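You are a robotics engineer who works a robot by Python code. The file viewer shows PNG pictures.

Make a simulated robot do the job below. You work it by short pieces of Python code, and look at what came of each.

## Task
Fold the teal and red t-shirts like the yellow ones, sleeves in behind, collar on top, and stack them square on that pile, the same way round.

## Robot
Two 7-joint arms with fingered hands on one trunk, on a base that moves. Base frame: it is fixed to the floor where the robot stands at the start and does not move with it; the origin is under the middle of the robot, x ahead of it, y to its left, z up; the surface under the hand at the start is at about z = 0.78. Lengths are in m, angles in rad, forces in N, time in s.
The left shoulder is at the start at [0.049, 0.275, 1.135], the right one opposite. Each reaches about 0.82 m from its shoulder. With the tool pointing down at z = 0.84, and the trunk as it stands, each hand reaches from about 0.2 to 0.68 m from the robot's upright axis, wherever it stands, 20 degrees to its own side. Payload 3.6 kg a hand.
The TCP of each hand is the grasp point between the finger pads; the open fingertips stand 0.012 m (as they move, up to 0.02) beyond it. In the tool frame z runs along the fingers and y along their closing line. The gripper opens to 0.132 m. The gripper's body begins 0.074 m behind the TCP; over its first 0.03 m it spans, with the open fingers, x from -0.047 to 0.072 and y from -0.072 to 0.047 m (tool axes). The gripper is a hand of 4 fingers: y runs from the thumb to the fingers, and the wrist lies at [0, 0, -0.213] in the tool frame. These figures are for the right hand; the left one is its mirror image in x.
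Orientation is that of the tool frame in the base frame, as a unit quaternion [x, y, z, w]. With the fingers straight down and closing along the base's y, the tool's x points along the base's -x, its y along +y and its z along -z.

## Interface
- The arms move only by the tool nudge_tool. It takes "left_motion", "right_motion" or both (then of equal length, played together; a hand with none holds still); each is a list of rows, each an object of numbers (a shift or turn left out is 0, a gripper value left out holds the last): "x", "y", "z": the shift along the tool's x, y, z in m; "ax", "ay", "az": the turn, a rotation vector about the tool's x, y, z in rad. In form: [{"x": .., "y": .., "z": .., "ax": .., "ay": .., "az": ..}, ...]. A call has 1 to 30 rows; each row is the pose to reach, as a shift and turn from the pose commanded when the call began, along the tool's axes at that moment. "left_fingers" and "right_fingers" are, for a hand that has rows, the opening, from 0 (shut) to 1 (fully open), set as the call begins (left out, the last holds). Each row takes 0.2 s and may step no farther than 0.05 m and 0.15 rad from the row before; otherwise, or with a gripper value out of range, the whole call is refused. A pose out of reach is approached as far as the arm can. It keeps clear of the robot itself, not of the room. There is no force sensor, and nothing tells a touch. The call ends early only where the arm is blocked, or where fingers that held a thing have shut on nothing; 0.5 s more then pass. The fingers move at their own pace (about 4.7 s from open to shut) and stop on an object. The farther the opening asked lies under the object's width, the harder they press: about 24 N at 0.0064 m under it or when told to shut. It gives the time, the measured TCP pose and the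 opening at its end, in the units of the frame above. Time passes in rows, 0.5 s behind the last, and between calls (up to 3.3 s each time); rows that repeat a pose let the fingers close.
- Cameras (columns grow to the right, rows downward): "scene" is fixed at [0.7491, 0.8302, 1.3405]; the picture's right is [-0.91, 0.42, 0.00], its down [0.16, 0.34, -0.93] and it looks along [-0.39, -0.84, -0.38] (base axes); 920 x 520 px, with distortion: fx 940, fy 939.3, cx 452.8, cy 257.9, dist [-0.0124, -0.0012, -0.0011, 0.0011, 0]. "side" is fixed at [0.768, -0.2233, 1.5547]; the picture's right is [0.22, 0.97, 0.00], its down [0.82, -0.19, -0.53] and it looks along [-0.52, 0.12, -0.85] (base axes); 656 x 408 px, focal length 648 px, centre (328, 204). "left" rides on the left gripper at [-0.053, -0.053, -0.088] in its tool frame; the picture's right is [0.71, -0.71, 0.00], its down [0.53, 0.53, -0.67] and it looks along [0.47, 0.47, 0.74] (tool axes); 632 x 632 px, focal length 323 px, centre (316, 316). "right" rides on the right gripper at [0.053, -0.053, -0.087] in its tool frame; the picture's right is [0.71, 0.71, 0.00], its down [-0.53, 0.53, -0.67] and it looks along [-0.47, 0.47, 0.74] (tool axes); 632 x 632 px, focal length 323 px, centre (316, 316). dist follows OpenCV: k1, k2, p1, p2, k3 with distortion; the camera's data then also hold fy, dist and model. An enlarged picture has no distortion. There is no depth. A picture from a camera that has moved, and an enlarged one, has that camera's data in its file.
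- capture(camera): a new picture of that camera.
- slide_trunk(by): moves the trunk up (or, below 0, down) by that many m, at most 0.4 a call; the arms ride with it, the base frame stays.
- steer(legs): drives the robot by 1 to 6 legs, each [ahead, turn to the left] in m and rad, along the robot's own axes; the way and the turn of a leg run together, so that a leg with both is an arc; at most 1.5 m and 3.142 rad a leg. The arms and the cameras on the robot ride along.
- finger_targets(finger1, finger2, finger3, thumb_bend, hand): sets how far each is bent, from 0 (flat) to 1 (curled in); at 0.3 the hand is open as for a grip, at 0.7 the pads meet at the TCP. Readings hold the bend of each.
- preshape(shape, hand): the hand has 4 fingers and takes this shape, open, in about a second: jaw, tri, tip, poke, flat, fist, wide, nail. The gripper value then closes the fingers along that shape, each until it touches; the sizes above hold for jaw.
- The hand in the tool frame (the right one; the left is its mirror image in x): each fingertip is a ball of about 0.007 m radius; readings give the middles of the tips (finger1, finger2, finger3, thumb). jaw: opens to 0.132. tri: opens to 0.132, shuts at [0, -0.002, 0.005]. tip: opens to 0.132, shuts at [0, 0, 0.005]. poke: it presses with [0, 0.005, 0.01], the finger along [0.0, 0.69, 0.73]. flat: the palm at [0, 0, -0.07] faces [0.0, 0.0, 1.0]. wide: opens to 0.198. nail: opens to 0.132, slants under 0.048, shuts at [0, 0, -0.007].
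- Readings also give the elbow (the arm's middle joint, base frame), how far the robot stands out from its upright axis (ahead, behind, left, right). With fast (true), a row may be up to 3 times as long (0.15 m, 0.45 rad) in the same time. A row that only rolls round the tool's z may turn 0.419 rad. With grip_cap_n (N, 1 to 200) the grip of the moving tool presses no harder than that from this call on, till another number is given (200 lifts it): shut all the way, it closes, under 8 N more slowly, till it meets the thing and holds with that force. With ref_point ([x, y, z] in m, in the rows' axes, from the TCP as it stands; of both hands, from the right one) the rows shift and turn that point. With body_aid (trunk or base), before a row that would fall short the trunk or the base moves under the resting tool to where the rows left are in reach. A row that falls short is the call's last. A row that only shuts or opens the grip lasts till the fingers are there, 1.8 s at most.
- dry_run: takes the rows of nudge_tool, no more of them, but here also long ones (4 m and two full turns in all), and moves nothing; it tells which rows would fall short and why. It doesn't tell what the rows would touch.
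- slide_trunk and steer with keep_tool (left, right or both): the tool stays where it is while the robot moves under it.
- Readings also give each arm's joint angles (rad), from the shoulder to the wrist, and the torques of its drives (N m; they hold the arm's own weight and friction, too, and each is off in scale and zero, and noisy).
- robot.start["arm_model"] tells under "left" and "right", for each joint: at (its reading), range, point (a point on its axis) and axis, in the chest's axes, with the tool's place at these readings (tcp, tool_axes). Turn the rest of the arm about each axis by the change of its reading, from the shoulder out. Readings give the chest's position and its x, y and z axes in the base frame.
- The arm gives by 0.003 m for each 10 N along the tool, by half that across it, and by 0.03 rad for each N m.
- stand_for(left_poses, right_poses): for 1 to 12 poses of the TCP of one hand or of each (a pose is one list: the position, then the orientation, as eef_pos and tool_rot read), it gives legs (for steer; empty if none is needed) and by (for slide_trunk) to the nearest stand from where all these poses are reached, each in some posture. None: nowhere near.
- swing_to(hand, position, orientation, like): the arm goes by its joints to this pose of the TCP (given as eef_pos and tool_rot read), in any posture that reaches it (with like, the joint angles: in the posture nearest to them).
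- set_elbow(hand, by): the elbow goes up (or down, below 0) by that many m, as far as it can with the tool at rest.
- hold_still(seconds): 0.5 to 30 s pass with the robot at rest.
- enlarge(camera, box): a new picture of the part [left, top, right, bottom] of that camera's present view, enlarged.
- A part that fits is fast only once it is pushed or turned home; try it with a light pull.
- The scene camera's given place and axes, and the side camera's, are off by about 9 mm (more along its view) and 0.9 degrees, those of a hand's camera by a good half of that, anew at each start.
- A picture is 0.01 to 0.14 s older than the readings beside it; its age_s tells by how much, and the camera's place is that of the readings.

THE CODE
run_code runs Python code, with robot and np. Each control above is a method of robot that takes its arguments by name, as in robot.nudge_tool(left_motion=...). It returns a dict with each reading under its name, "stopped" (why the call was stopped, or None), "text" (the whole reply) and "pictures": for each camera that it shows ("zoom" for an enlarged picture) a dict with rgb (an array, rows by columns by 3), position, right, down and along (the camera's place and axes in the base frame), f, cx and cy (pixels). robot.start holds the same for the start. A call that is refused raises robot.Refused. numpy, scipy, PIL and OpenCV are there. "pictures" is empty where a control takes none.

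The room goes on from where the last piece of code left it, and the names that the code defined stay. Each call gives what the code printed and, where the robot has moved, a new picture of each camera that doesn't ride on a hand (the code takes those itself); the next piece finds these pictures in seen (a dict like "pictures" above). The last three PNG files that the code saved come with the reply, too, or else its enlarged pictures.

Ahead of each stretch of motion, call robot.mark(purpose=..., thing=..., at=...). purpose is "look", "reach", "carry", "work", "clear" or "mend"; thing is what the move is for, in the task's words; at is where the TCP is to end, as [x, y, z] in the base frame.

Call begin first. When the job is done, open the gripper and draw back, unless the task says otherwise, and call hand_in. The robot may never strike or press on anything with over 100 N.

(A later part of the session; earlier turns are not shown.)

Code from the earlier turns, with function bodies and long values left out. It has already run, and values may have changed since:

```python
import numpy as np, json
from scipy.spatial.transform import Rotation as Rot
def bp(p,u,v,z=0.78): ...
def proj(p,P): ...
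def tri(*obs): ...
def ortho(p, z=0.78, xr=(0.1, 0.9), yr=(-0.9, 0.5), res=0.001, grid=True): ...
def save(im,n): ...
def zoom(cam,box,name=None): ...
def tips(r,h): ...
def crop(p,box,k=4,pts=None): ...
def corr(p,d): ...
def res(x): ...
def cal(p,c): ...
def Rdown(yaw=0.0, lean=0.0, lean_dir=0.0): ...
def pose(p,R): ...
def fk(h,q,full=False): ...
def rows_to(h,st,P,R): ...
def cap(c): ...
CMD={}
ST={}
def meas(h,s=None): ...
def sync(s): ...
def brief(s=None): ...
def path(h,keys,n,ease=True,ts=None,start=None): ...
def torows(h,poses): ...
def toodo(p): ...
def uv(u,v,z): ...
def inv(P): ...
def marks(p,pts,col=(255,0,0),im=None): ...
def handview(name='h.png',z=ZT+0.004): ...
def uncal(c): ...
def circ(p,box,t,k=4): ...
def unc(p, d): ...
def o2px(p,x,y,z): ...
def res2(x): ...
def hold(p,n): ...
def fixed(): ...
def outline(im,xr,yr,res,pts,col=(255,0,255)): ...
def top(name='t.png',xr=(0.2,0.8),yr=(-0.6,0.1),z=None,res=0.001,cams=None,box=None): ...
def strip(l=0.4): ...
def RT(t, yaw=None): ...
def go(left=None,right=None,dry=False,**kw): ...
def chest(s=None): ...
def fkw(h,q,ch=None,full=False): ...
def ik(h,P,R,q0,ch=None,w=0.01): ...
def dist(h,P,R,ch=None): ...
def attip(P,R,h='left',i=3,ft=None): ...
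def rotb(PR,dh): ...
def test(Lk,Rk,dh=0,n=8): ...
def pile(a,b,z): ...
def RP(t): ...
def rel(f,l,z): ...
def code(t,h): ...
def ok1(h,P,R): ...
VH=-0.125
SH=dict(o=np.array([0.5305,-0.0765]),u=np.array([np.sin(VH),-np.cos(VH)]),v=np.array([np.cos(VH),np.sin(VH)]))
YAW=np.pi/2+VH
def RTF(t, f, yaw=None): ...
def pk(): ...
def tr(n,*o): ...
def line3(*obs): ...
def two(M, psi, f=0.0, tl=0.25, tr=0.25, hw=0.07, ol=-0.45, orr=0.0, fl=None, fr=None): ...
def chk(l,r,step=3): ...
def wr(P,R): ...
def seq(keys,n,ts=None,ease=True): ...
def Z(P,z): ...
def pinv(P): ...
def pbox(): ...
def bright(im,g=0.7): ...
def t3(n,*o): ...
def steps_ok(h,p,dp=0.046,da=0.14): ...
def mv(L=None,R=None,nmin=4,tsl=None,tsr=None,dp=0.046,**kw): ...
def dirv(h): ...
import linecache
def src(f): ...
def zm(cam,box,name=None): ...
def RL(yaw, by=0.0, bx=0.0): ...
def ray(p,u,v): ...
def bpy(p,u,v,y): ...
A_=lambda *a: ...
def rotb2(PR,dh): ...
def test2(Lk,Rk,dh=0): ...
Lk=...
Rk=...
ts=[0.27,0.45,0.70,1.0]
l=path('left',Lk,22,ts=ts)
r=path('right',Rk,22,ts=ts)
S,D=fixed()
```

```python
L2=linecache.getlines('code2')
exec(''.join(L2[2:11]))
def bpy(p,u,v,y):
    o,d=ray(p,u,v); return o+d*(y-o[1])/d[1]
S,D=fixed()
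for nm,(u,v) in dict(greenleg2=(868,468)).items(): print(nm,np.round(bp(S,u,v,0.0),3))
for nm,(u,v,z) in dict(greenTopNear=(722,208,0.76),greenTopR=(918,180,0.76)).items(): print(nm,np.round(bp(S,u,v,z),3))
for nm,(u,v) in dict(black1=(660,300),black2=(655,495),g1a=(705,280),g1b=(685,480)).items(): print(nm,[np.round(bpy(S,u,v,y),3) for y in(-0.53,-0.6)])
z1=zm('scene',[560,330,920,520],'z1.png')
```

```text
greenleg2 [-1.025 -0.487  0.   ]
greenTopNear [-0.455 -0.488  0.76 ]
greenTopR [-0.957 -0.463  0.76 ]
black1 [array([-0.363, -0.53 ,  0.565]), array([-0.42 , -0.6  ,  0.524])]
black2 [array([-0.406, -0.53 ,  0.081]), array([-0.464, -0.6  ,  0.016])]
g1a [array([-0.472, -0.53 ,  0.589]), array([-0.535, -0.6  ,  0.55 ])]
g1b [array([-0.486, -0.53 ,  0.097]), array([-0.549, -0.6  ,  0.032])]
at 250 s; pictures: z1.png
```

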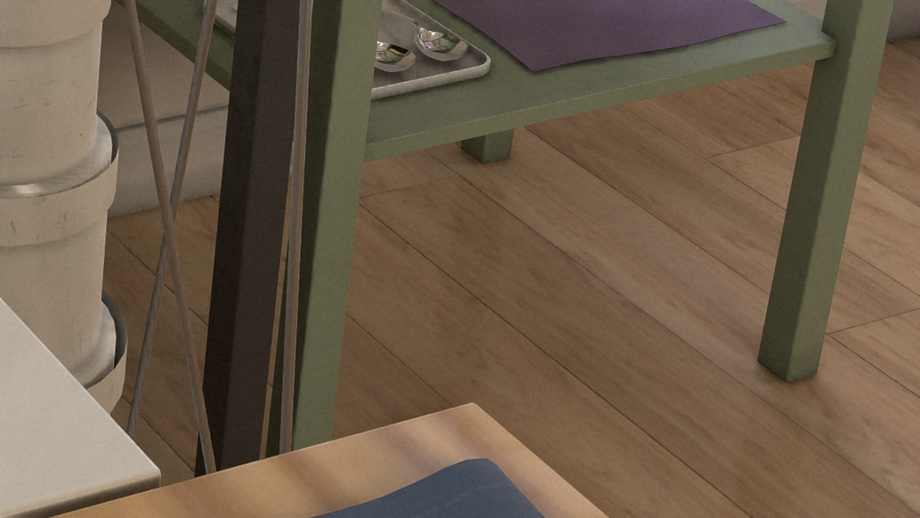

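```python
robot.mark(purpose='work',thing='red t-shirt (lay it flat, face down)',at=[0.342,-0.055,0.815])
old=dict(CMD)
s=robot.steer(legs=[[0.0,0.29]],keep_tool='both'); sync(s); brief()
Lk=[(A_(0.342,-0.15,0.895),RL(30,0.38,-0.08)),(A_(0.342,-0.052,0.815),RL(30,0.22,-0.12))]
Rk=[(A_(0.606,-0.15,0.897),RL(148,0.12,-0.24)),(A_(0.606,-0.052,0.822),RL(146,0.0,-0.22))]
l=path('left',Lk,14); r=path('right',Rk,14)
chk(l,r)
for h,(P,R) in(('left',l[-1]),('right',r[-1])):
    print(h,[np.round(P+R@np.array(t),3) for t in ST['s'][h+'_fingertips']])
```

```text
t 253.5 stopped None base [0.064, -0.2295, 0.266] chest [0.0775, -0.2277, 1.105]
left [ 0.3388 -0.2516  0.9998] err [0. 0. 0.] [0. 0. 0.] w 0.0 bend [0.18, 0.7, 0.28, 0.7] 
   q [2.044, 0.529, -1.475, 2.037, -1.199, 0.812, 0.541] tq [12.12, 4.07, 6.01, -2.0, 0.1, -0.16, 0.1] elbow [0.314, 0.119, 1.27] 
   tips [[0.4106, -0.2149, 0.9811], [0.3356, -0.2506, 0.9926], [0.2741, -0.2873, 1.0123], [0.3406, -0.2555, 0.9974]]
right [ 0.6023 -0.2521  1.0002] err [0. 0. 0.] [0. 0. 0.] w 0.0085 bend [0.27, 0.74, 0.18, 0.63] 
   q [2.025, 0.745, -1.763, 1.592, -1.358, 1.466, 0.375] tq [10.83, 3.53, 4.91, -3.5, -0.26, 0.11, -0.06] elbow [0.4681, -0.4749, 1.2697] 
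   tips [[0.6654, -0.2869, 1.0207], [0.6048, -0.2502, 0.9964], [0.5336, -0.2139, 0.9727], [0.6106, -0.2401, 0.9965]]
['every row is in reach'] 6
[0.36, 0.336, 0.31, 0.301, 0.299, 0.299]
[0.465, 0.481, 0.509, 0.543, 0.571, 0.577]
left [array([ 0.414, -0.011,  0.814]), array([ 0.34 , -0.049,  0.808]), array([ 0.278, -0.091,  0.811]), array([ 0.344, -0.055,  0.812])]
right [array([ 0.668, -0.093,  0.832]), array([ 0.609, -0.049,  0.819]), array([ 0.539, -0.006,  0.806]), array([ 0.615, -0.04 ,  0.821])]
at 254 s; pictures: scene, side
```

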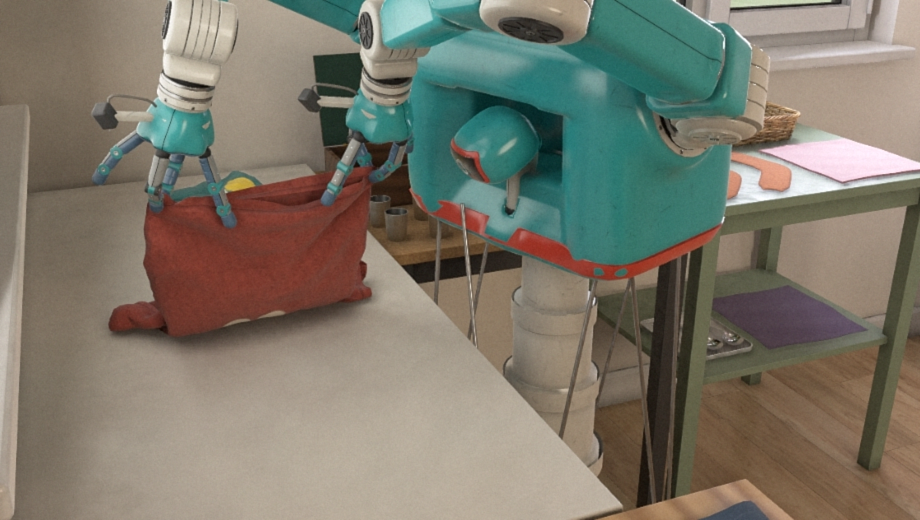

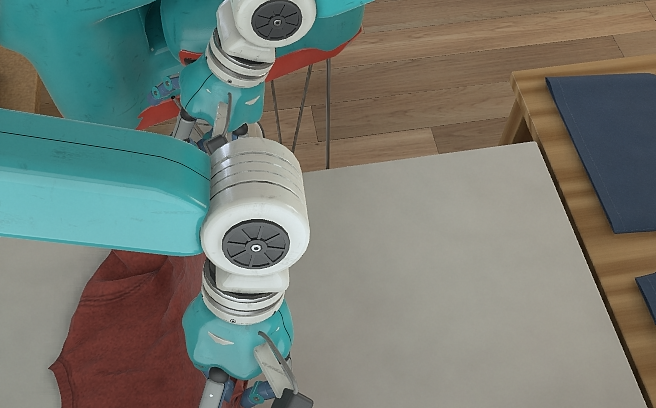

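```python
Lk=[(A_(0.341,-0.15,0.897),RL(30,0.38,-0.08)),(A_(0.341,-0.05,0.809),RL(30,0.22,-0.12))]
Rk=[(A_(0.605,-0.15,0.899),RL(148,0.12,-0.24)),(A_(0.606,-0.05,0.815),RL(146,0.0,-0.22))]
s=go(path('left',Lk,14),path('right',Rk,14))
S,D=fixed()
top('t.png',(0.2,0.8),(-0.55,0.1),z=0.788,cams=(S,D))
zS=zm('scene',[60,220,520,480],'zS.png')
Lh,Rh=handview('h.png',0.79)
```

```text
t 258.9 stopped None base [0.064, -0.2295, 0.265] chest [0.0781, -0.2281, 1.1041]
left [ 0.3407 -0.0499  0.809 ] err [-0.3  0.1  0. ] [ 0.     0.003 -0.002] w 0.0 bend [0.18, 0.71, 0.28, 0.7] 
   q [1.782, 0.785, -2.0, 2.306, -1.979, 0.717, 0.684] tq [12.32, 2.02, 4.41, 0.38, -0.02, -0.06, 0.09] elbow [0.295, 0.223, 1.196] 
   tips [[0.4127, -0.0091, 0.8076], [0.3398, -0.0477, 0.8025], [0.2765, -0.0883, 0.8055], [0.3429, -0.0531, 0.8061]]
right [ 0.606  -0.0502  0.8155] err [ 0.  -0.2  0.5] [ 0.002 -0.001 -0.003] w 0.0085 bend [0.27, 0.74, 0.18, 0.63] 
   q [1.682, 0.059, -1.728, 0.773, -1.463, 1.18, 0.353] tq [11.44, 4.68, 3.54, -2.22, -0.23, -0.3, -0.02] elbow [0.445, -0.3041, 1.108] 
   tips [[0.6675, -0.0917, 0.8255], [0.6086, -0.0475, 0.8122], [0.5389, -0.0035, 0.7996], [0.6148, -0.038, 0.8145]]
at 259 s; pictures: scene, side, t.png, zS.png, h.png
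```

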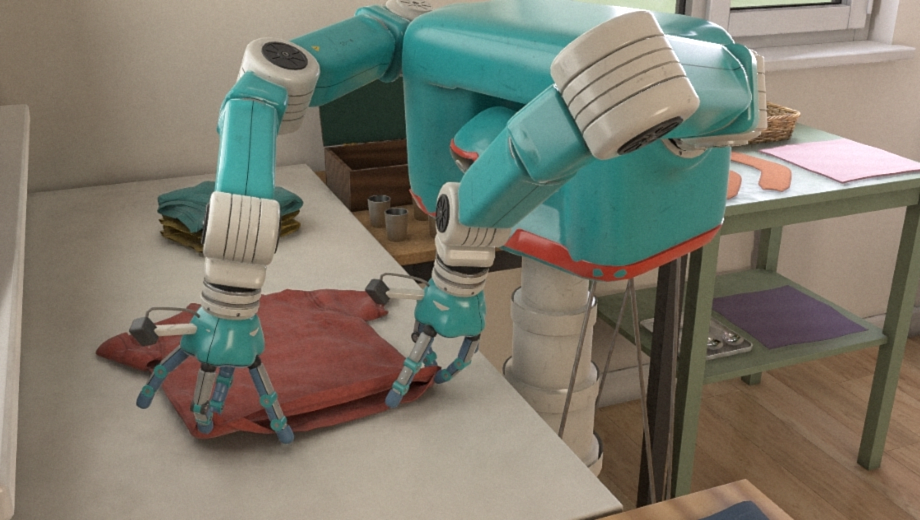

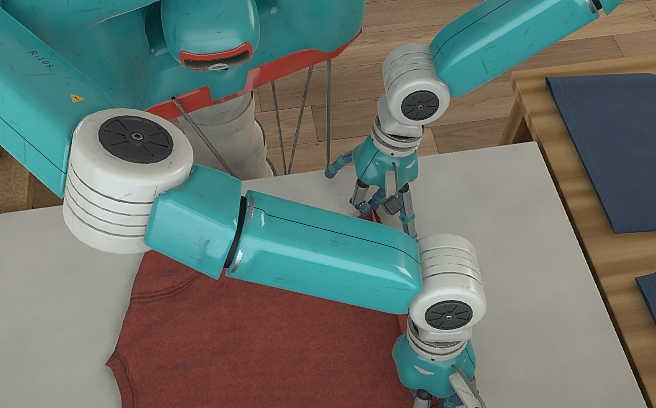

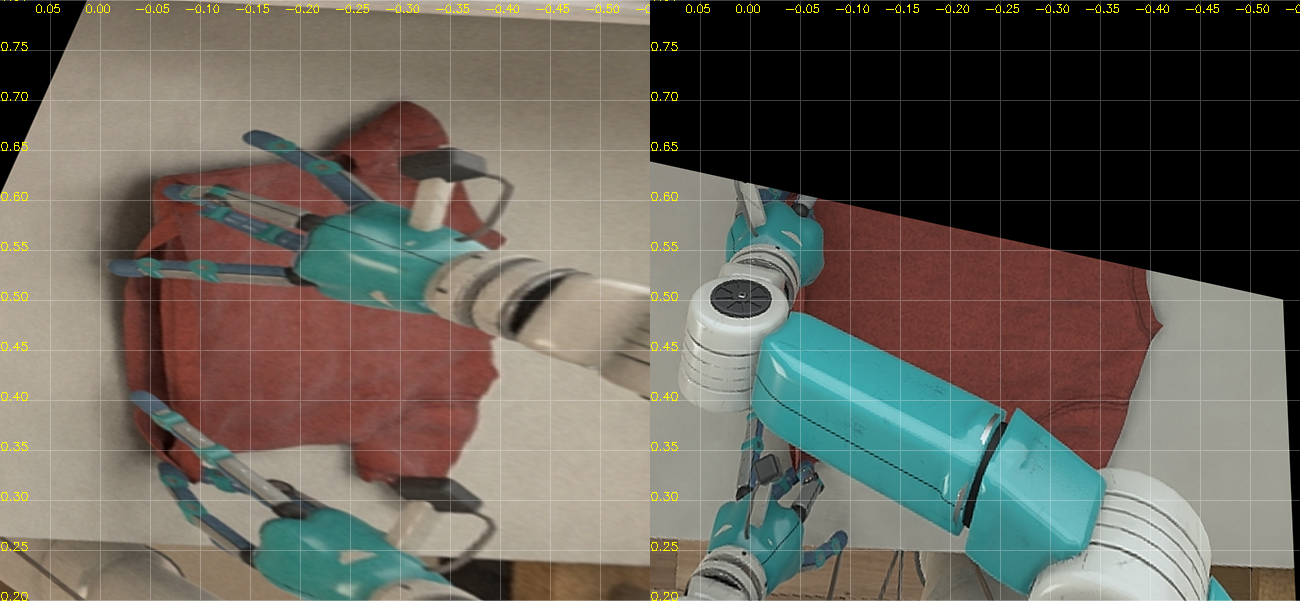

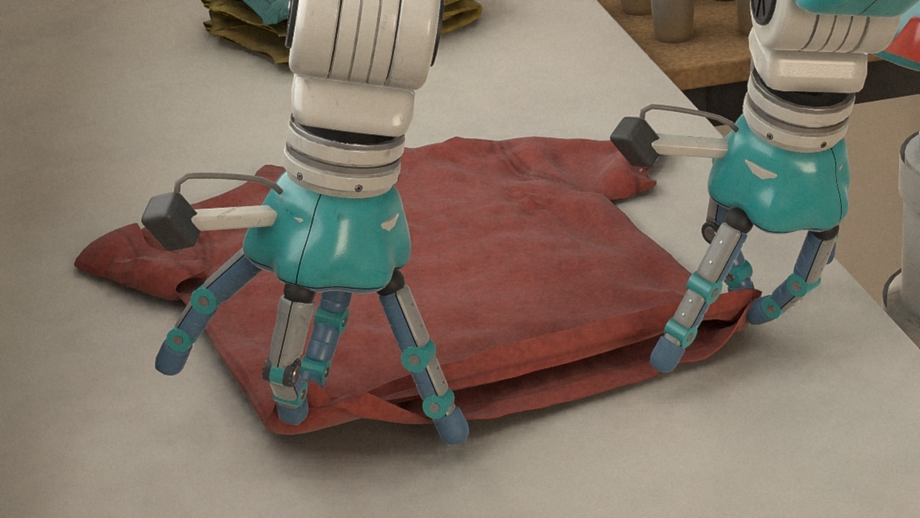

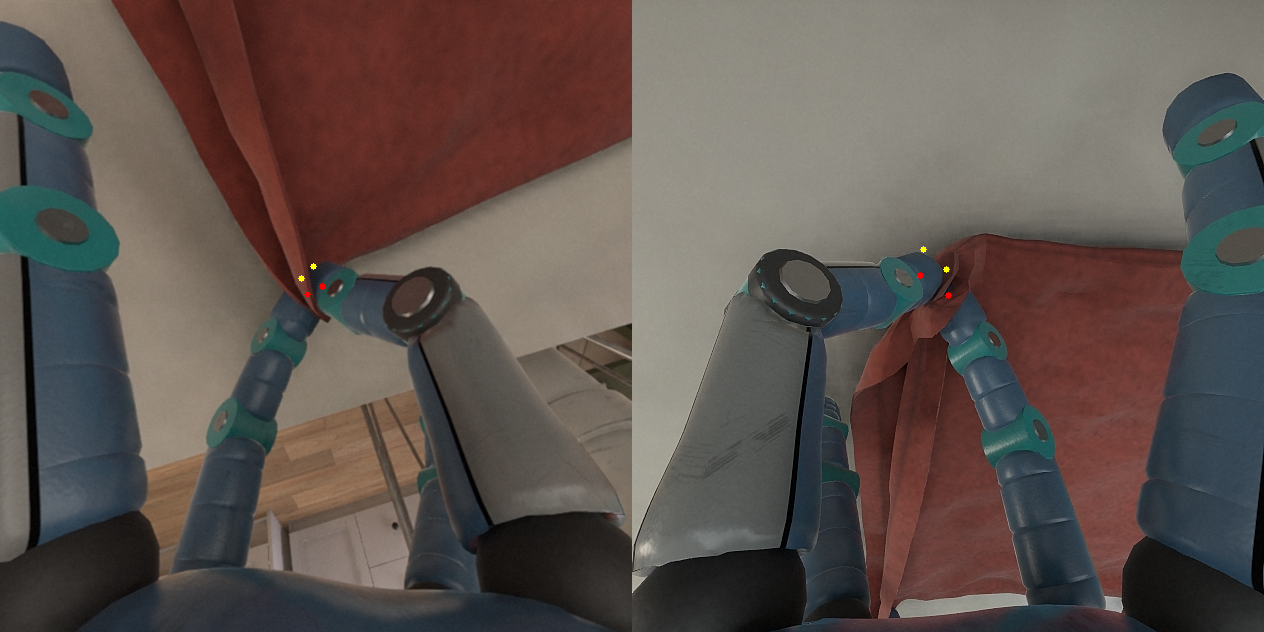

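```python
z1=zm('scene',[160,380,300,460],'z1.png')
z2=zm('right',[180,200,420,440],'z2.png')
z3=zm('scene',[80,300,220,380],'z3.png')
```

```text
at 259 s; pictures: z1.png, z2.png, z3.png
```

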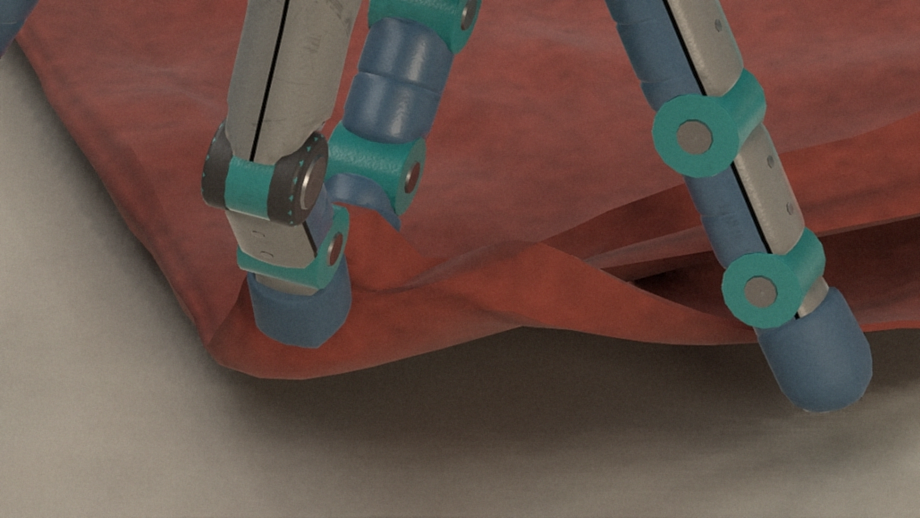

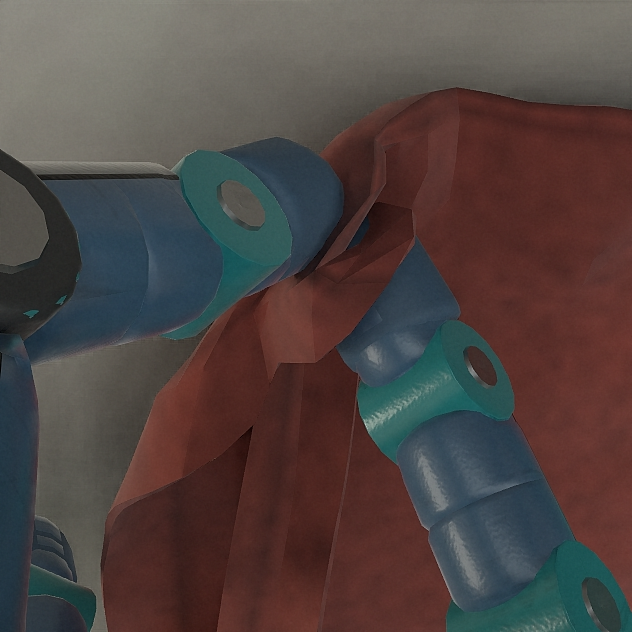

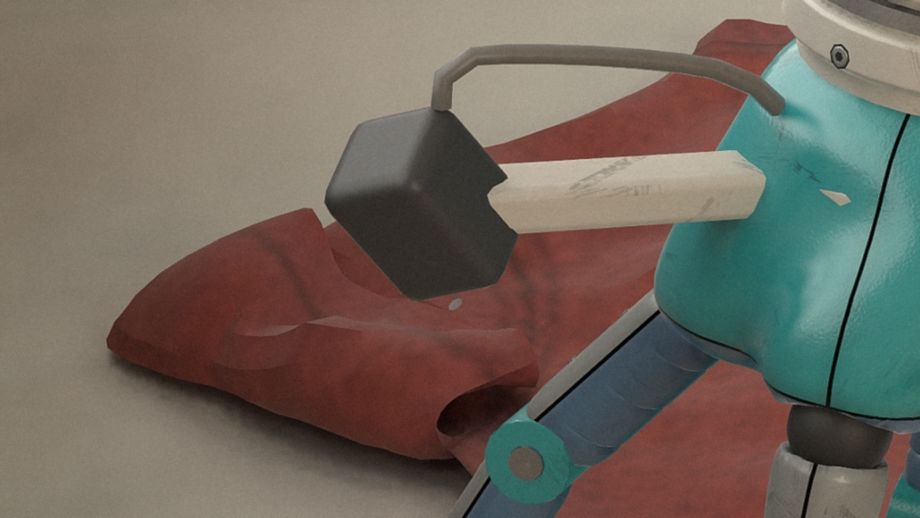

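```python
hd=np.radians(56); dA=A_(np.cos(hd),np.sin(hd),0)
ft2=A_(0,0.0265,0.005)
def RA(l): return Rdown(np.radians(146),l,hd)
k1=attip(A_(0.607,-0.049,0.806),RA(0.36),'right',ft=ft2)
k2=attip(A_(0.607,-0.049,0.797)+0.012*dA,RA(0.42),'right',ft=ft2)
k3=attip(A_(0.607,-0.049,0.797)+0.045*dA,RA(0.56),'right',ft=ft2)
k4=attip(A_(0.607,-0.049,0.84)+0.05*dA,RA(0.58),'right',ft=ft2)
for k in(k1,k2,k3,k4): print(np.round(k[0],3),dist('right',*k),wr(*k))
p=path('right',[k1],6,ease=False)+path('right',[k2,k3,k4],10,start=k1)
go(right=p,dry=True)
```

```text
[ 0.62 -0.03  0.82] 0.562 (np.float64(0.532), np.float64(-0.002), np.float64(1.019))
[ 0.626 -0.021  0.812] 0.564 (np.float64(0.531), np.float64(-0.002), np.float64(1.007))
[0.643 0.005 0.815] 0.57 (np.float64(0.535), np.float64(0.0), np.float64(0.996))
[0.646 0.009 0.859] 0.563 (np.float64(0.536), np.float64(0.001), np.float64(1.037))
DRY: every row is in reach
right fingertips at the last pose, as now bent (base frame): [[0.71, -0.032, 0.856], [0.649, 0.012, 0.857], [0.578, 0.055, 0.858], [0.654, 0.02, 0.865]]
at 259 s; pictures: scene, side
```

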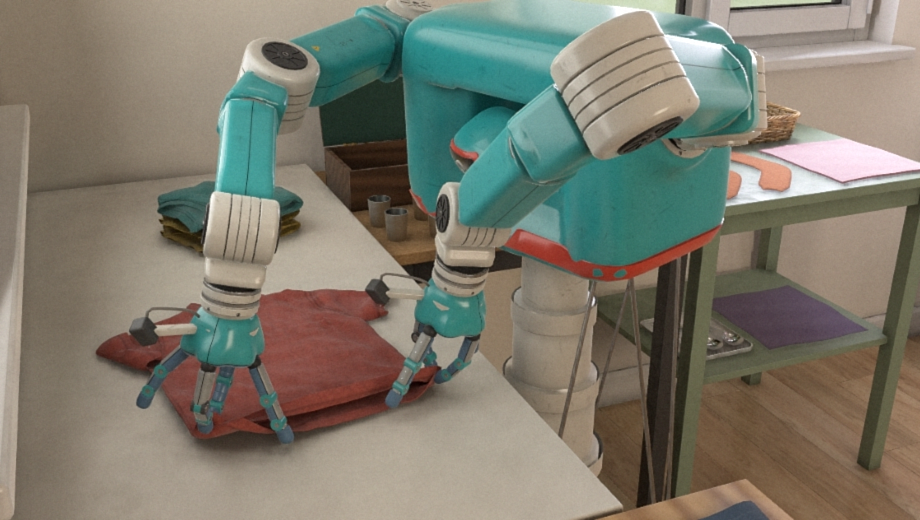

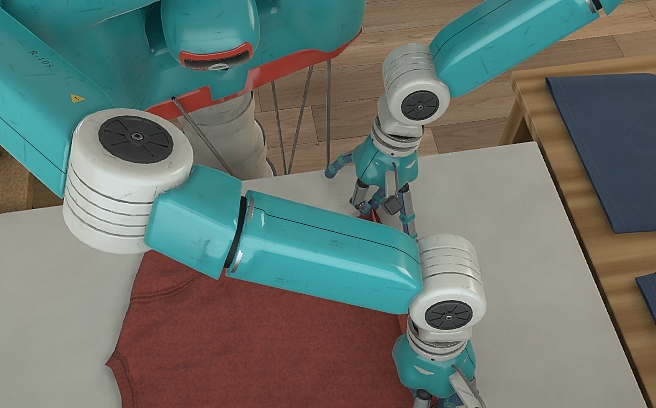

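```python
robot.mark(purpose='work',thing='red t-shirt (let the hem corner go and smooth it)',at=[float(v) for v in k3[0]])
p=path('right',[k1],6,ease=False)+path('right',[k2,k3,k4],9,start=k1)
s=go(right=p,rf=0.3)
robot.mark(purpose='reach',thing='near sleeve of the red t-shirt',at=[0.40,-0.32,0.90])
s=mv(R=[(A_(0.57,-0.12,0.91),Rdown(np.radians(130),0.25,hd)),(A_(0.40,-0.32,0.90),RL(90,0,0.1))],nmin=12)
S,D=fixed()
top('t.png',(0.2,0.8),(-0.55,0.1),z=0.788,cams=(S,D))
zS=zm('scene',[60,220,520,480],'zS.png')
Lh,Rh=handview('h.png',0.79)
```

```text
t 262.3 stopped None base [0.064, -0.2295, 0.265] chest [0.078, -0.2281, 1.1041]
left [ 0.3405 -0.0501  0.8092] err [-0.5 -0.1  0.2] [ 0.     0.003 -0.002] w 0.0 bend [0.18, 0.71, 0.28, 0.7] 
   q [1.782, 0.785, -2.0, 2.306, -1.979, 0.717, 0.684] tq [12.35, 2.63, 4.41, 0.56, -0.1, -0.03, 0.07] elbow [0.295, 0.223, 1.196] 
   tips [[0.4125, -0.0093, 0.8078], [0.3396, -0.0479, 0.8027], [0.2763, -0.0885, 0.8057], [0.3427, -0.0533, 0.8063]]
right [0.6461 0.008  0.859 ] err [ 0.3 -0.6  0.3] [ 0.004  0.001 -0.001] w 0.0393 bend [0.08, 0.58, 0.08, 0.58] 
   q [1.648, 0.218, -1.634, 0.935, -1.585, 0.733, 0.426] tq [12.25, 3.51, 4.41, -1.83, -0.02, -0.39, -0.1] elbow [0.4701, -0.3461, 1.1151] 
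   tips [[0.7212, -0.0477, 0.8645], [0.6355, -0.0084, 0.8399], [0.5673, 0.0575, 0.8642], [0.661, 0.0296, 0.8684]]
t 265.3 stopped None base [0.064, -0.2295, 0.266] chest [0.0776, -0.2277, 1.1048]
left [ 0.3403 -0.0499  0.8092] err [-0.7  0.1  0.2] [ 0.     0.003 -0.002] w 0.0 bend [0.18, 0.71, 0.28, 0.7] 
   q [1.78, 0.784, -2.0, 2.306, -1.983, 0.717, 0.686] tq [12.18, 2.52, 4.43, 0.26, -0.14, -0.04, 0.11] elbow [0.295, 0.2219, 1.1961] 
   tips [[0.4123, -0.0091, 0.8078], [0.3394, -0.0477, 0.8027], [0.2761, -0.0883, 0.8057], [0.3425, -0.0531, 0.8063]]
right [ 0.3997 -0.3199  0.9003] err [-0.3  0.1  0.3] [ 0.001  0.    -0.006] w 0.0393 bend [0.08, 0.58, 0.08, 0.58] 
   q [1.909, 1.045, -1.834, 2.358, -1.354, 1.051, 1.805] tq [7.85, 2.17, 4.1, -0.24, 0.01, -0.14, 0.0] elbow [0.4631, -0.5738, 1.248] 
   tips [[0.3997, -0.4133, 0.9072], [0.3725, -0.3201, 0.8978], [0.4009, -0.2269, 0.9063], [0.426, -0.3202, 0.891]]
at 265 s; pictures: scene, side, t.png, zS.png, h.png
```

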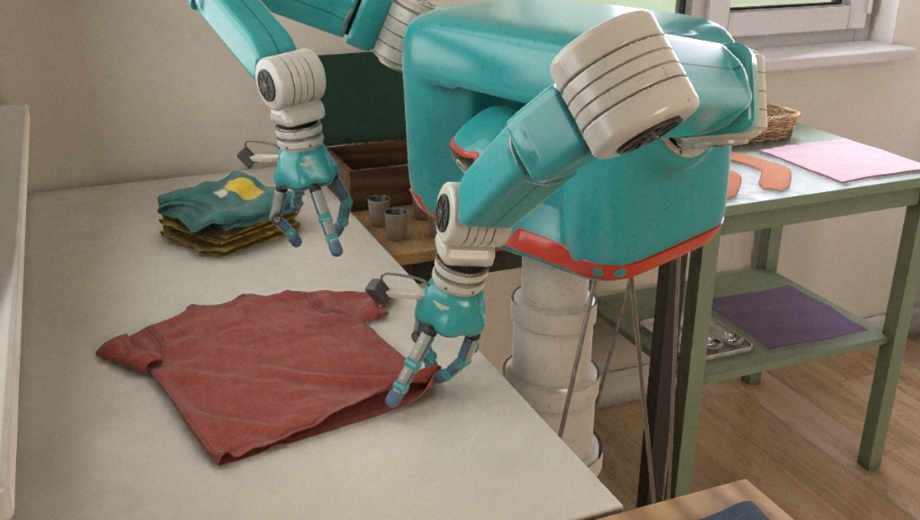

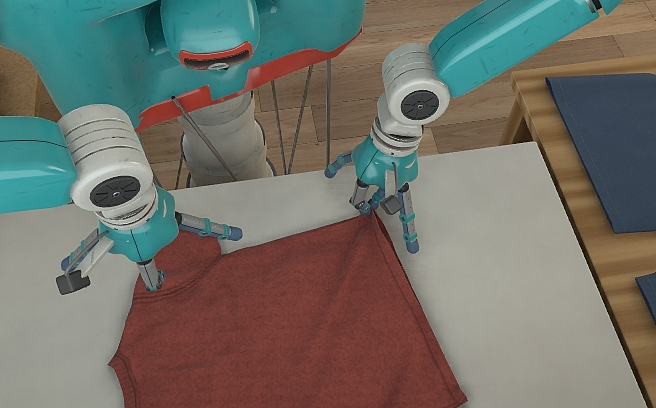

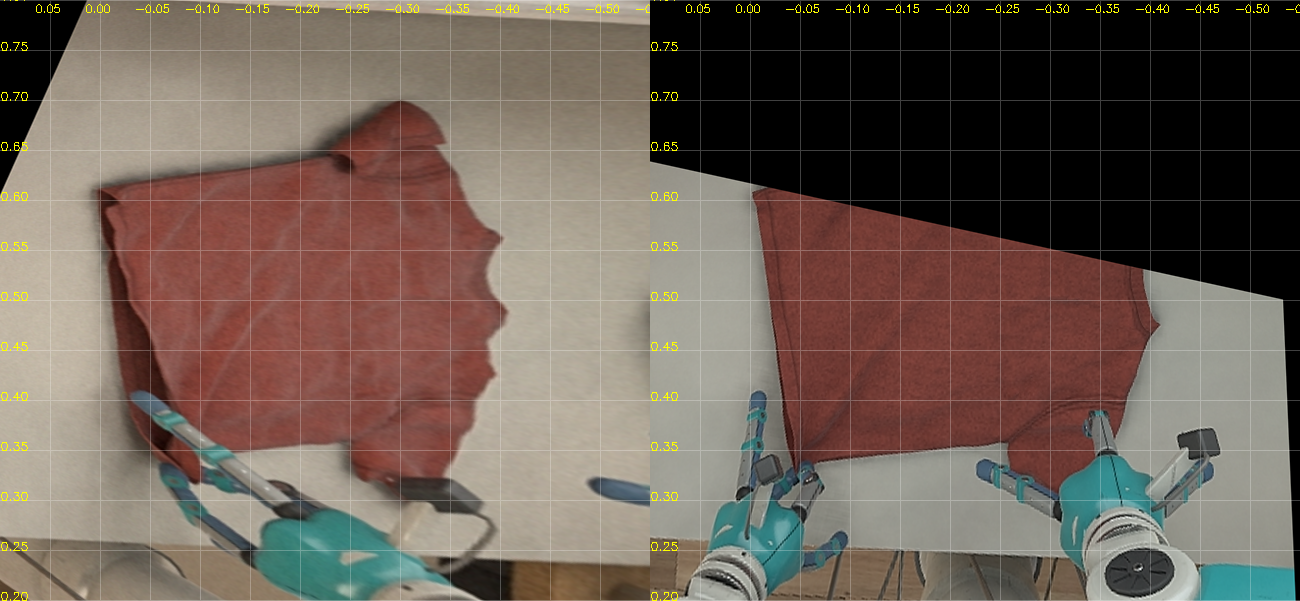

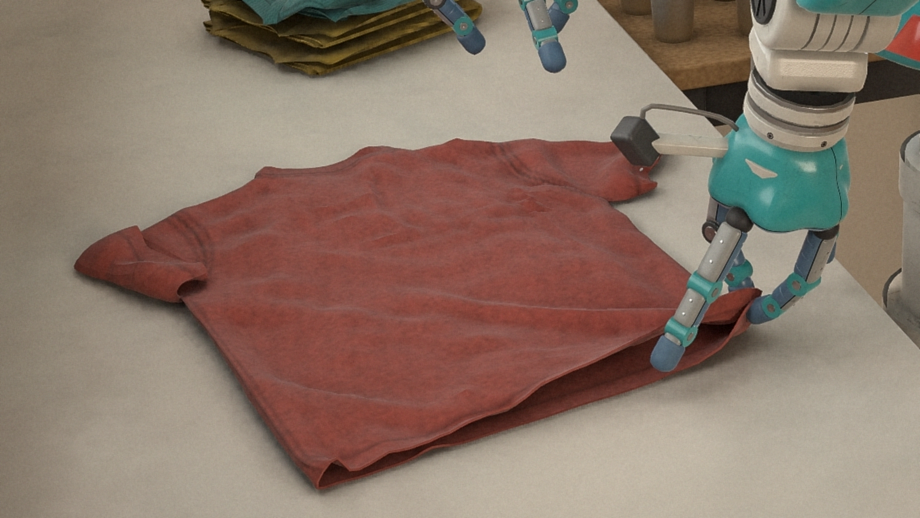

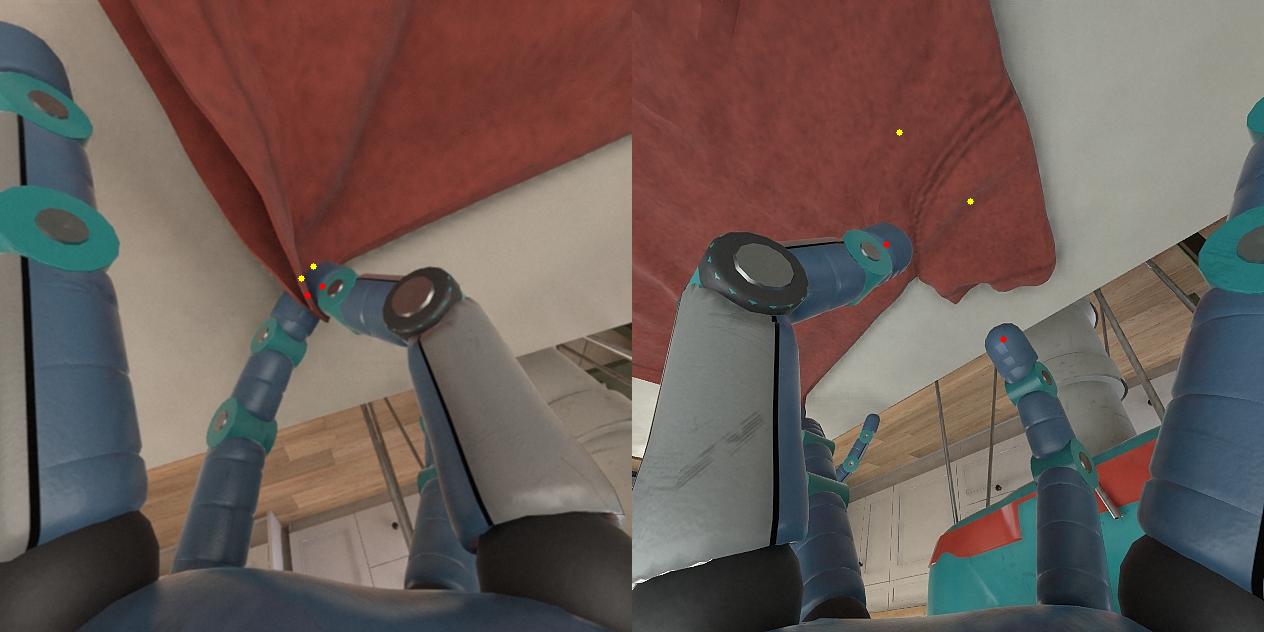

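```python
z1=zm('right',[250,130,470,350],'z1.png')
z2=zm('scene',[320,270,410,330],'z2.png')
z3=zm('side',[110,200,270,300],'z3.png')
for nm,(u,v) in dict(a=(917,277),b=(955,302),c=(985,283),d=(1040,290),e=(1055,265),f=(1012,88)).items(): print(nm,np.round(bp(Rh,u-632,v,0.79),3))
```

```text
a [ 0.358 -0.255  0.79 ]
b [ 0.32  -0.256  0.79 ]
c [ 0.317 -0.284  0.79 ]
d [ 0.279 -0.308  0.79 ]
e [ 0.292 -0.329  0.79 ]
f [ 0.399 -0.372  0.79 ]
at 265 s; pictures: z1.png, z2.png, z3.png
```

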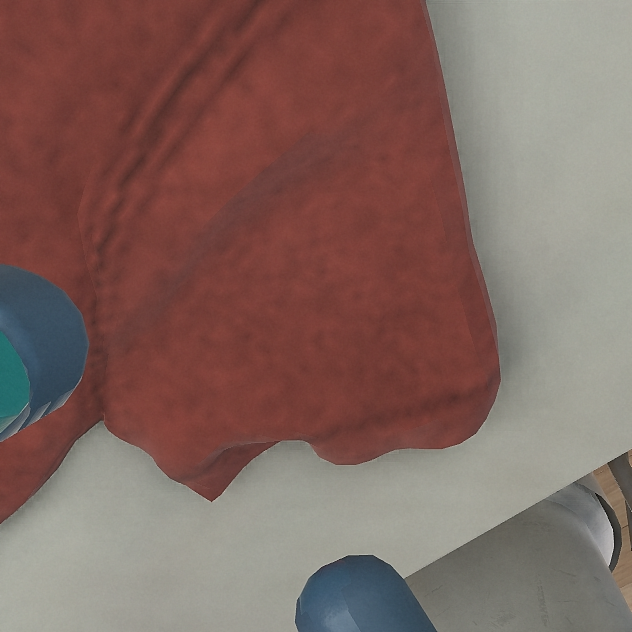

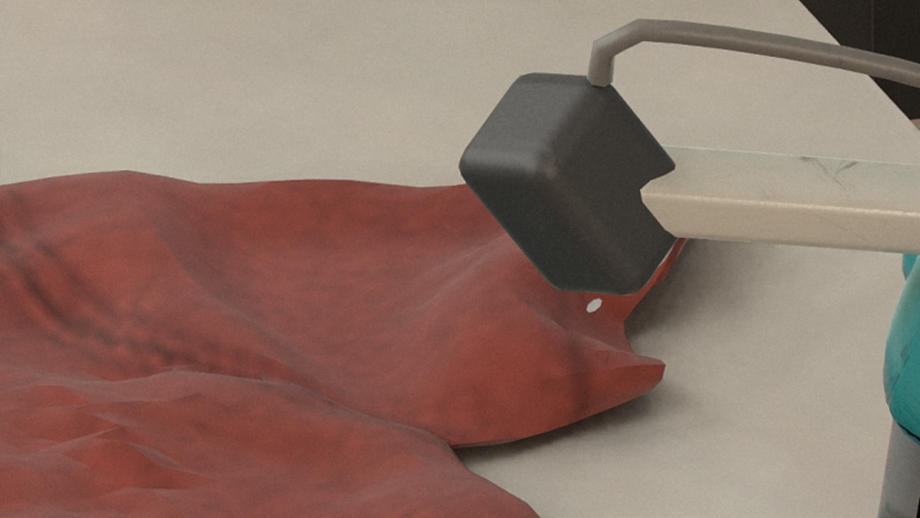

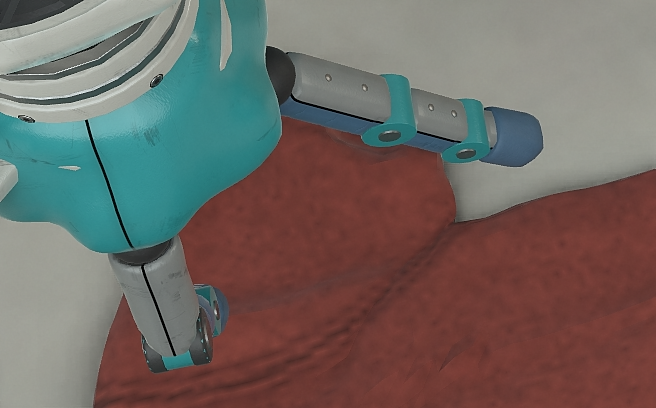

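```python
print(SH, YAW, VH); print(src(uv)); print(src(inv))
AX=np.radians(-83.2); O_=A_(0.4735,-0.0225)
U_=A_(np.cos(AX),np.sin(AX)); V_=A_(-np.sin(AX),np.cos(AX))
def ruv(u,v,z): return np.r_[O_+u*U_+v*V_,z]
def rinv(P): d=np.array(P)[:2]-O_; return np.round([d@U_,d@V_],4)
VHr=AX+np.pi/2
def RV(t,yaw=None,f=0.):
    # thumb toward +v (far); body leans toward +v by t and toward +u by f
    R=Rdown(VHr+np.pi/2 if yaw is None else yaw,t,VHr+np.pi)
    return Rot.from_rotvec(np.r_[V_,0]*f).as_matrix()@R
print(np.round(-RV(0.3,f=0.1)[:,2],3), rinv([0.285,-0.322]), rinv([0.341,-0.05]),rinv([0.322,-0.256]),rinv([0.61,0]),rinv([0.399,-0.372]))
for dh in(0,-0.19,-0.3):
    Rk=[(ruv(0.275,-0.215,0.84),RV(0)),(ruv(0.275,-0.215,0.794),RV(0)),(ruv(0.275,-0.12,0.90),RV(0.3)),(ruv(0.275,0.0,0.825),RV(0.7))]
    test2([],Rk,dh)
```

```text
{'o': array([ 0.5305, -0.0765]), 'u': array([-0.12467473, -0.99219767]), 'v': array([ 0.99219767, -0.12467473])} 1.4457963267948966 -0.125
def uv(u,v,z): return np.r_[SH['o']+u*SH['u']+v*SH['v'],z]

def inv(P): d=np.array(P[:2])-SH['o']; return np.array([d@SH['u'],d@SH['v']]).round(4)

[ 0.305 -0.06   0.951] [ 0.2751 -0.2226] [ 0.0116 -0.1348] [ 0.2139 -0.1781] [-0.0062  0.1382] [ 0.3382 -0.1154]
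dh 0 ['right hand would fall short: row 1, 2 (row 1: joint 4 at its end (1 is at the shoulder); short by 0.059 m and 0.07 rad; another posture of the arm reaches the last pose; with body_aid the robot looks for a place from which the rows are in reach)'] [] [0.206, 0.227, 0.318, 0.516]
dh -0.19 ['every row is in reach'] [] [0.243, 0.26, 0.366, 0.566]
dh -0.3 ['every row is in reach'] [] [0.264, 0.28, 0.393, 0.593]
at 265 s; pictures: scene, side
```

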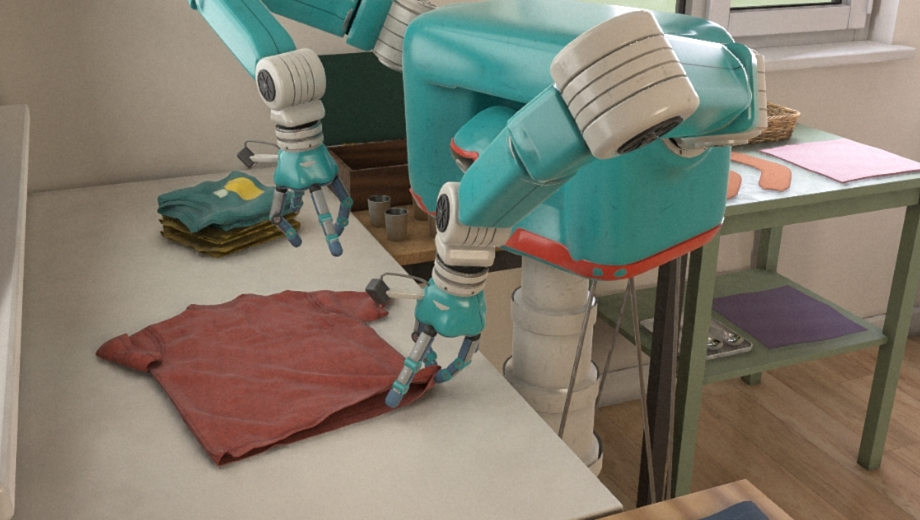

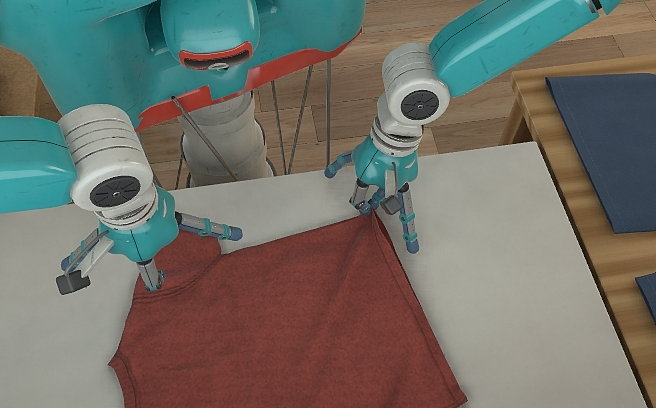

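```python
robot.mark(purpose='reach',thing='near sleeve of the red t-shirt',at=[float(v) for v in ruv(0.275,-0.21,0.794)])
Rh0=Rh; z1_0=z1
s=robot.steer(legs=[[0.0,-0.21]],keep_tool='both'); sync(s); brief()
s=mv(R=[(ruv(0.275,-0.205,0.84),RV(0.0))],nmin=7,rf=0.25)
Lh,Rh=handview('h.png',0.79)
z2=zm('right',[220,170,440,390],'z2.png')
```

```text
t 268.2 stopped None base [0.0684, -0.2197, 0.058] chest [0.0787, -0.2178, 1.1045]
left [ 0.3416 -0.0505  0.8088] err [0. 0. 0.] [0. 0. 0.] w 0.0 bend [0.18, 0.71, 0.28, 0.7] 
   q [1.686, 0.955, -2.009, 2.492, -2.201, 0.84, 0.962] tq [11.28, 2.12, 4.05, 1.03, -0.13, -0.05, 0.04] elbow [0.3591, 0.231, 1.181] 
   tips [[0.4135, -0.0095, 0.8072], [0.3407, -0.0483, 0.8023], [0.2774, -0.089, 0.8055], [0.3438, -0.0537, 0.8059]]
right [ 0.4014 -0.3196  0.8998] err [0. 0. 0.] [0. 0. 0.] w 0.0393 bend [0.08, 0.58, 0.08, 0.58] 
   q [1.892, 0.846, -1.759, 2.155, -1.283, 1.105, 1.599] tq [8.94, 2.7, 4.64, -1.51, 0.05, -0.09, -0.01] elbow [0.4139, -0.581, 1.2371] 
   tips [[0.4014, -0.413, 0.9069], [0.3742, -0.3199, 0.8975], [0.4026, -0.2266, 0.9055], [0.4276, -0.32, 0.8904]]
t 270.8 stopped None base [0.0684, -0.2197, 0.058] chest [0.0787, -0.218, 1.1053]
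left [ 0.3416 -0.0506  0.8088] err [ 0.  -0.1  0. ] [0. 0. 0.] w 0.0 bend [0.18, 0.71, 0.28, 0.7] 
   q [1.682, 0.955, -2.011, 2.491, -2.204, 0.84, 0.962] tq [11.39, 2.33, 3.92, 0.99, -0.14, 0.01, 0.09] elbow [0.3591, 0.231, 1.181] 
   tips [[0.4135, -0.0096, 0.8072], [0.3407, -0.0484, 0.8023], [0.2774, -0.0891, 0.8055], [0.3438, -0.0538, 0.8059]]
right [ 0.303  -0.3201  0.8388] err [ 0.5 -0.3 -1.2] [-0.004  0.001  0.   ] w 0.0318 bend [0.08, 0.6, 0.07, 0.6] 
   q [1.84, 0.637, -1.857, 2.478, -1.784, 1.028, 2.142] tq [8.05, 2.63, 3.69, 0.95, -0.02, -0.05, -0.06] elbow [0.4348, -0.525, 1.2081] 
   tips [[0.3149, -0.4127, 0.8444], [0.2802, -0.3224, 0.8343], [0.2918, -0.2261, 0.8463], [0.3258, -0.3181, 0.8331]]
at 271 s; pictures: scene, side, h.png, z2.png
```

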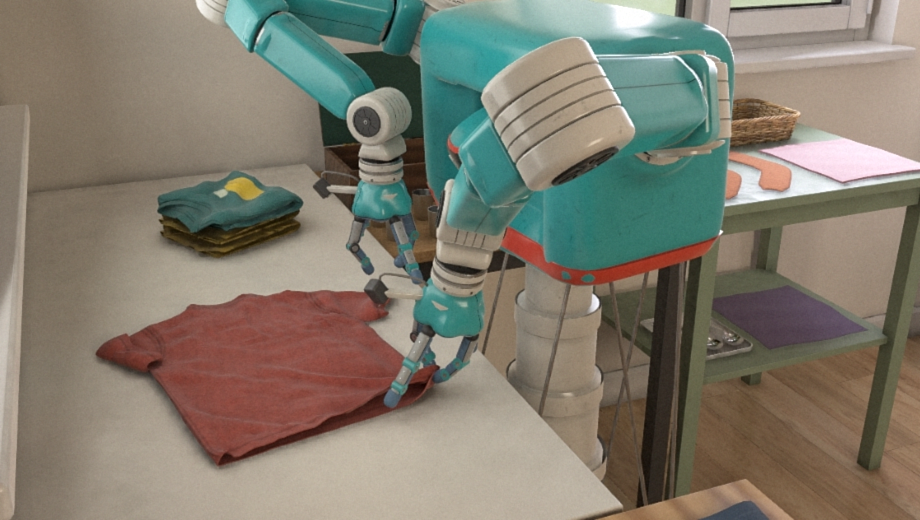

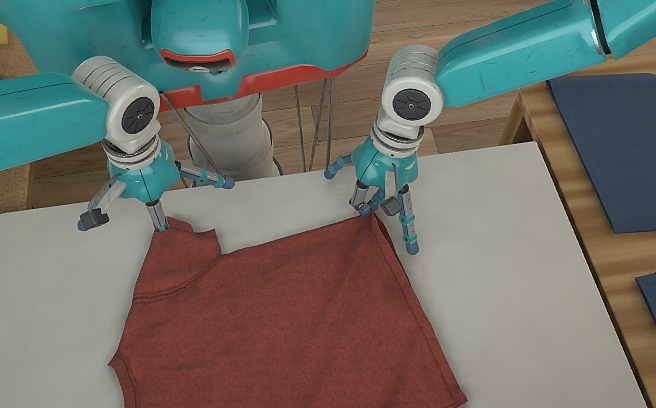

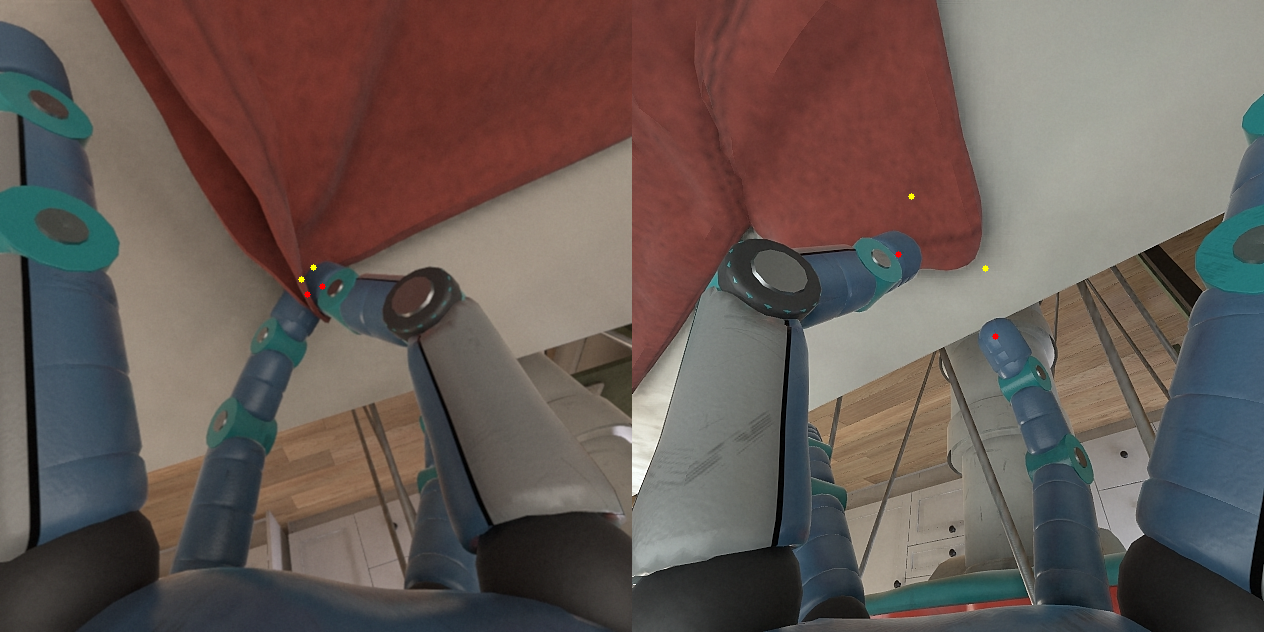

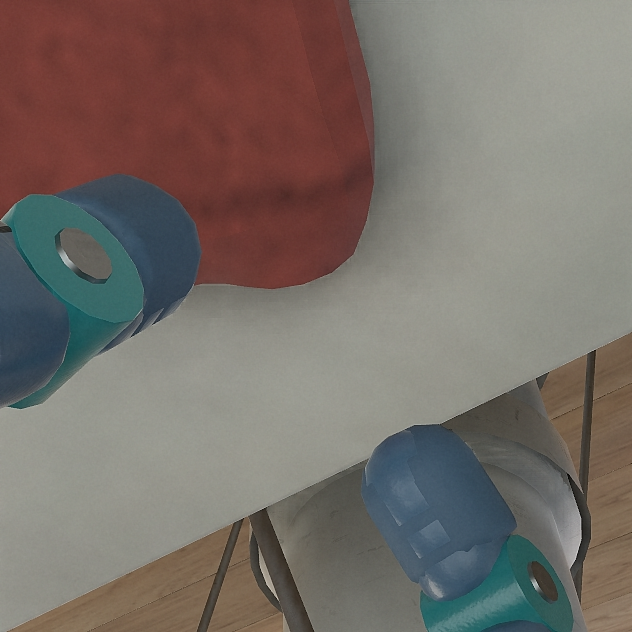

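```python
z3=zm('side',[140,200,230,260],'z3.png')
t3('corner',(z1_0,478,432),(z2,352,258))
t3('corner2',(z1_0,445,448),(z2,275,288))
t3('corner3',(z1_0,499,378),(z2,373,185))
for nm,(u,v) in dict(a=(352,258),b=(275,288),c=(373,185),d=(200,285)).items(): print(nm,[rinv(bp(z2,u,v,z)) for z in(0.79,0.80,0.81)])
```

```text
corner [ 0.2897 -0.3214  0.7966] [0.0016, 0.0016]
corner2 [ 0.2958 -0.3128  0.8018] [0.0001, 0.0001]
corner3 [ 0.2963 -0.3316  0.7929] [0.0001, 0.0001]
a [array([ 0.2743, -0.221 ]), array([ 0.2781, -0.2159]), array([ 0.2818, -0.2108])]
b [array([ 0.2618, -0.2164]), array([ 0.2665, -0.2117]), array([ 0.2713, -0.207 ])]
c [array([ 0.285 , -0.2138]), array([ 0.2879, -0.2093]), array([ 0.2908, -0.2048])]
d [array([ 0.2536, -0.2074]), array([ 0.259 , -0.2034]), array([ 0.2644, -0.1994])]
at 271 s; pictures: z3.png
```

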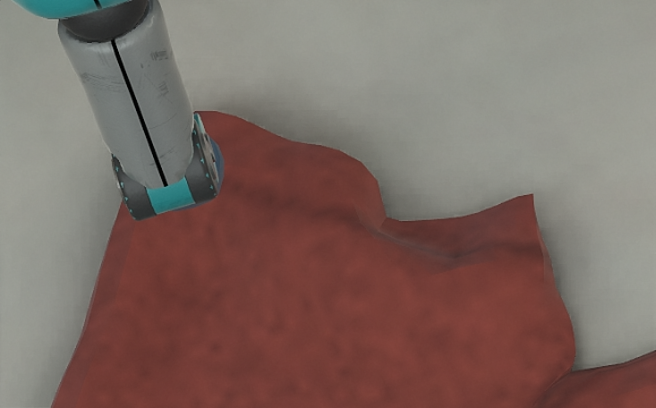

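```python
robot.mark(purpose='reach',thing='near sleeve of the red t-shirt',at=[float(v) for v in ruv(0.275,-0.213,0.7935)])
s=mv(R=[(ruv(0.275,-0.212,0.815),RV(0.0)),(ruv(0.275,-0.213,0.7935),RV(0.0))],nmin=5)
s=go(right=path('right',[(ruv(0.275,-0.205,0.7935),RV(0.0))],8),rf=0.0)
Lh,Rh=handview('h.png',0.79)
z2=zm('right',[220,170,440,390],'z2.png')
```

```text
t 272.1 stopped None base [0.0684, -0.2197, 0.058] chest [0.0784, -0.218, 1.1067]
left [ 0.3415 -0.0505  0.8089] err [-0.1  0.   0.1] [0. 0. 0.] w 0.0 bend [0.18, 0.71, 0.28, 0.7] 
   q [1.679, 0.951, -2.011, 2.487, -2.21, 0.84, 0.963] tq [10.79, 1.78, 3.94, 1.05, -0.15, -0.04, 0.07] elbow [0.3591, 0.231, 1.181] 
   tips [[0.4134, -0.0095, 0.8073], [0.3406, -0.0483, 0.8024], [0.2773, -0.089, 0.8056], [0.3437, -0.0537, 0.806]]
right [ 0.2961 -0.3207  0.7955] err [1.5 0.1 2. ] [-0.002 -0.006  0.   ] w 0.0325 bend [0.08, 0.6, 0.07, 0.6] 
   q [1.731, 0.553, -1.939, 2.438, -1.967, 1.038, 2.232] tq [6.8, 1.78, 2.08, 2.35, 0.1, -0.58, -0.01] elbow [0.4451, -0.511, 1.167] 
   tips [[0.3079, -0.4133, 0.801], [0.2733, -0.323, 0.7909], [0.2848, -0.2267, 0.8031], [0.3182, -0.3182, 0.791]]
t 275.6 stopped None base [0.0684, -0.2197, 0.058] chest [0.0778, -0.2178, 1.1067]
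left [ 0.3409 -0.0503  0.8092] err [-0.7  0.2  0.4] [0. 0. 0.] w 0.0 bend [0.18, 0.71, 0.28, 0.7] 
   q [1.679, 0.953, -2.011, 2.487, -2.208, 0.84, 0.963] tq [11.14, 2.16, 4.19, 1.31, -0.13, -0.05, 0.07] elbow [0.3591, 0.231, 1.181] 
   tips [[0.4128, -0.0093, 0.8076], [0.34, -0.0481, 0.8027], [0.2767, -0.0888, 0.8059], [0.3431, -0.0535, 0.8063]]
right [ 0.3003 -0.32    0.7964] err [-2.2 -0.2  2.9] [0.002 0.006 0.   ] w 0.0 bend [0.27, 0.7, 0.2, 0.74] 
   q [1.733, 0.572, -1.937, 2.424, -1.944, 1.019, 2.192] tq [8.19, 3.3, 2.02, -1.98, -0.45, 0.65, -0.08] elbow [0.4439, -0.5159, 1.1699] 
   tips [[0.3089, -0.396, 0.7924], [0.2956, -0.3204, 0.7893], [0.2911, -0.2393, 0.7944], [0.3015, -0.3202, 0.7944]]
at 276 s; pictures: scene, side, h.png, z2.png
```

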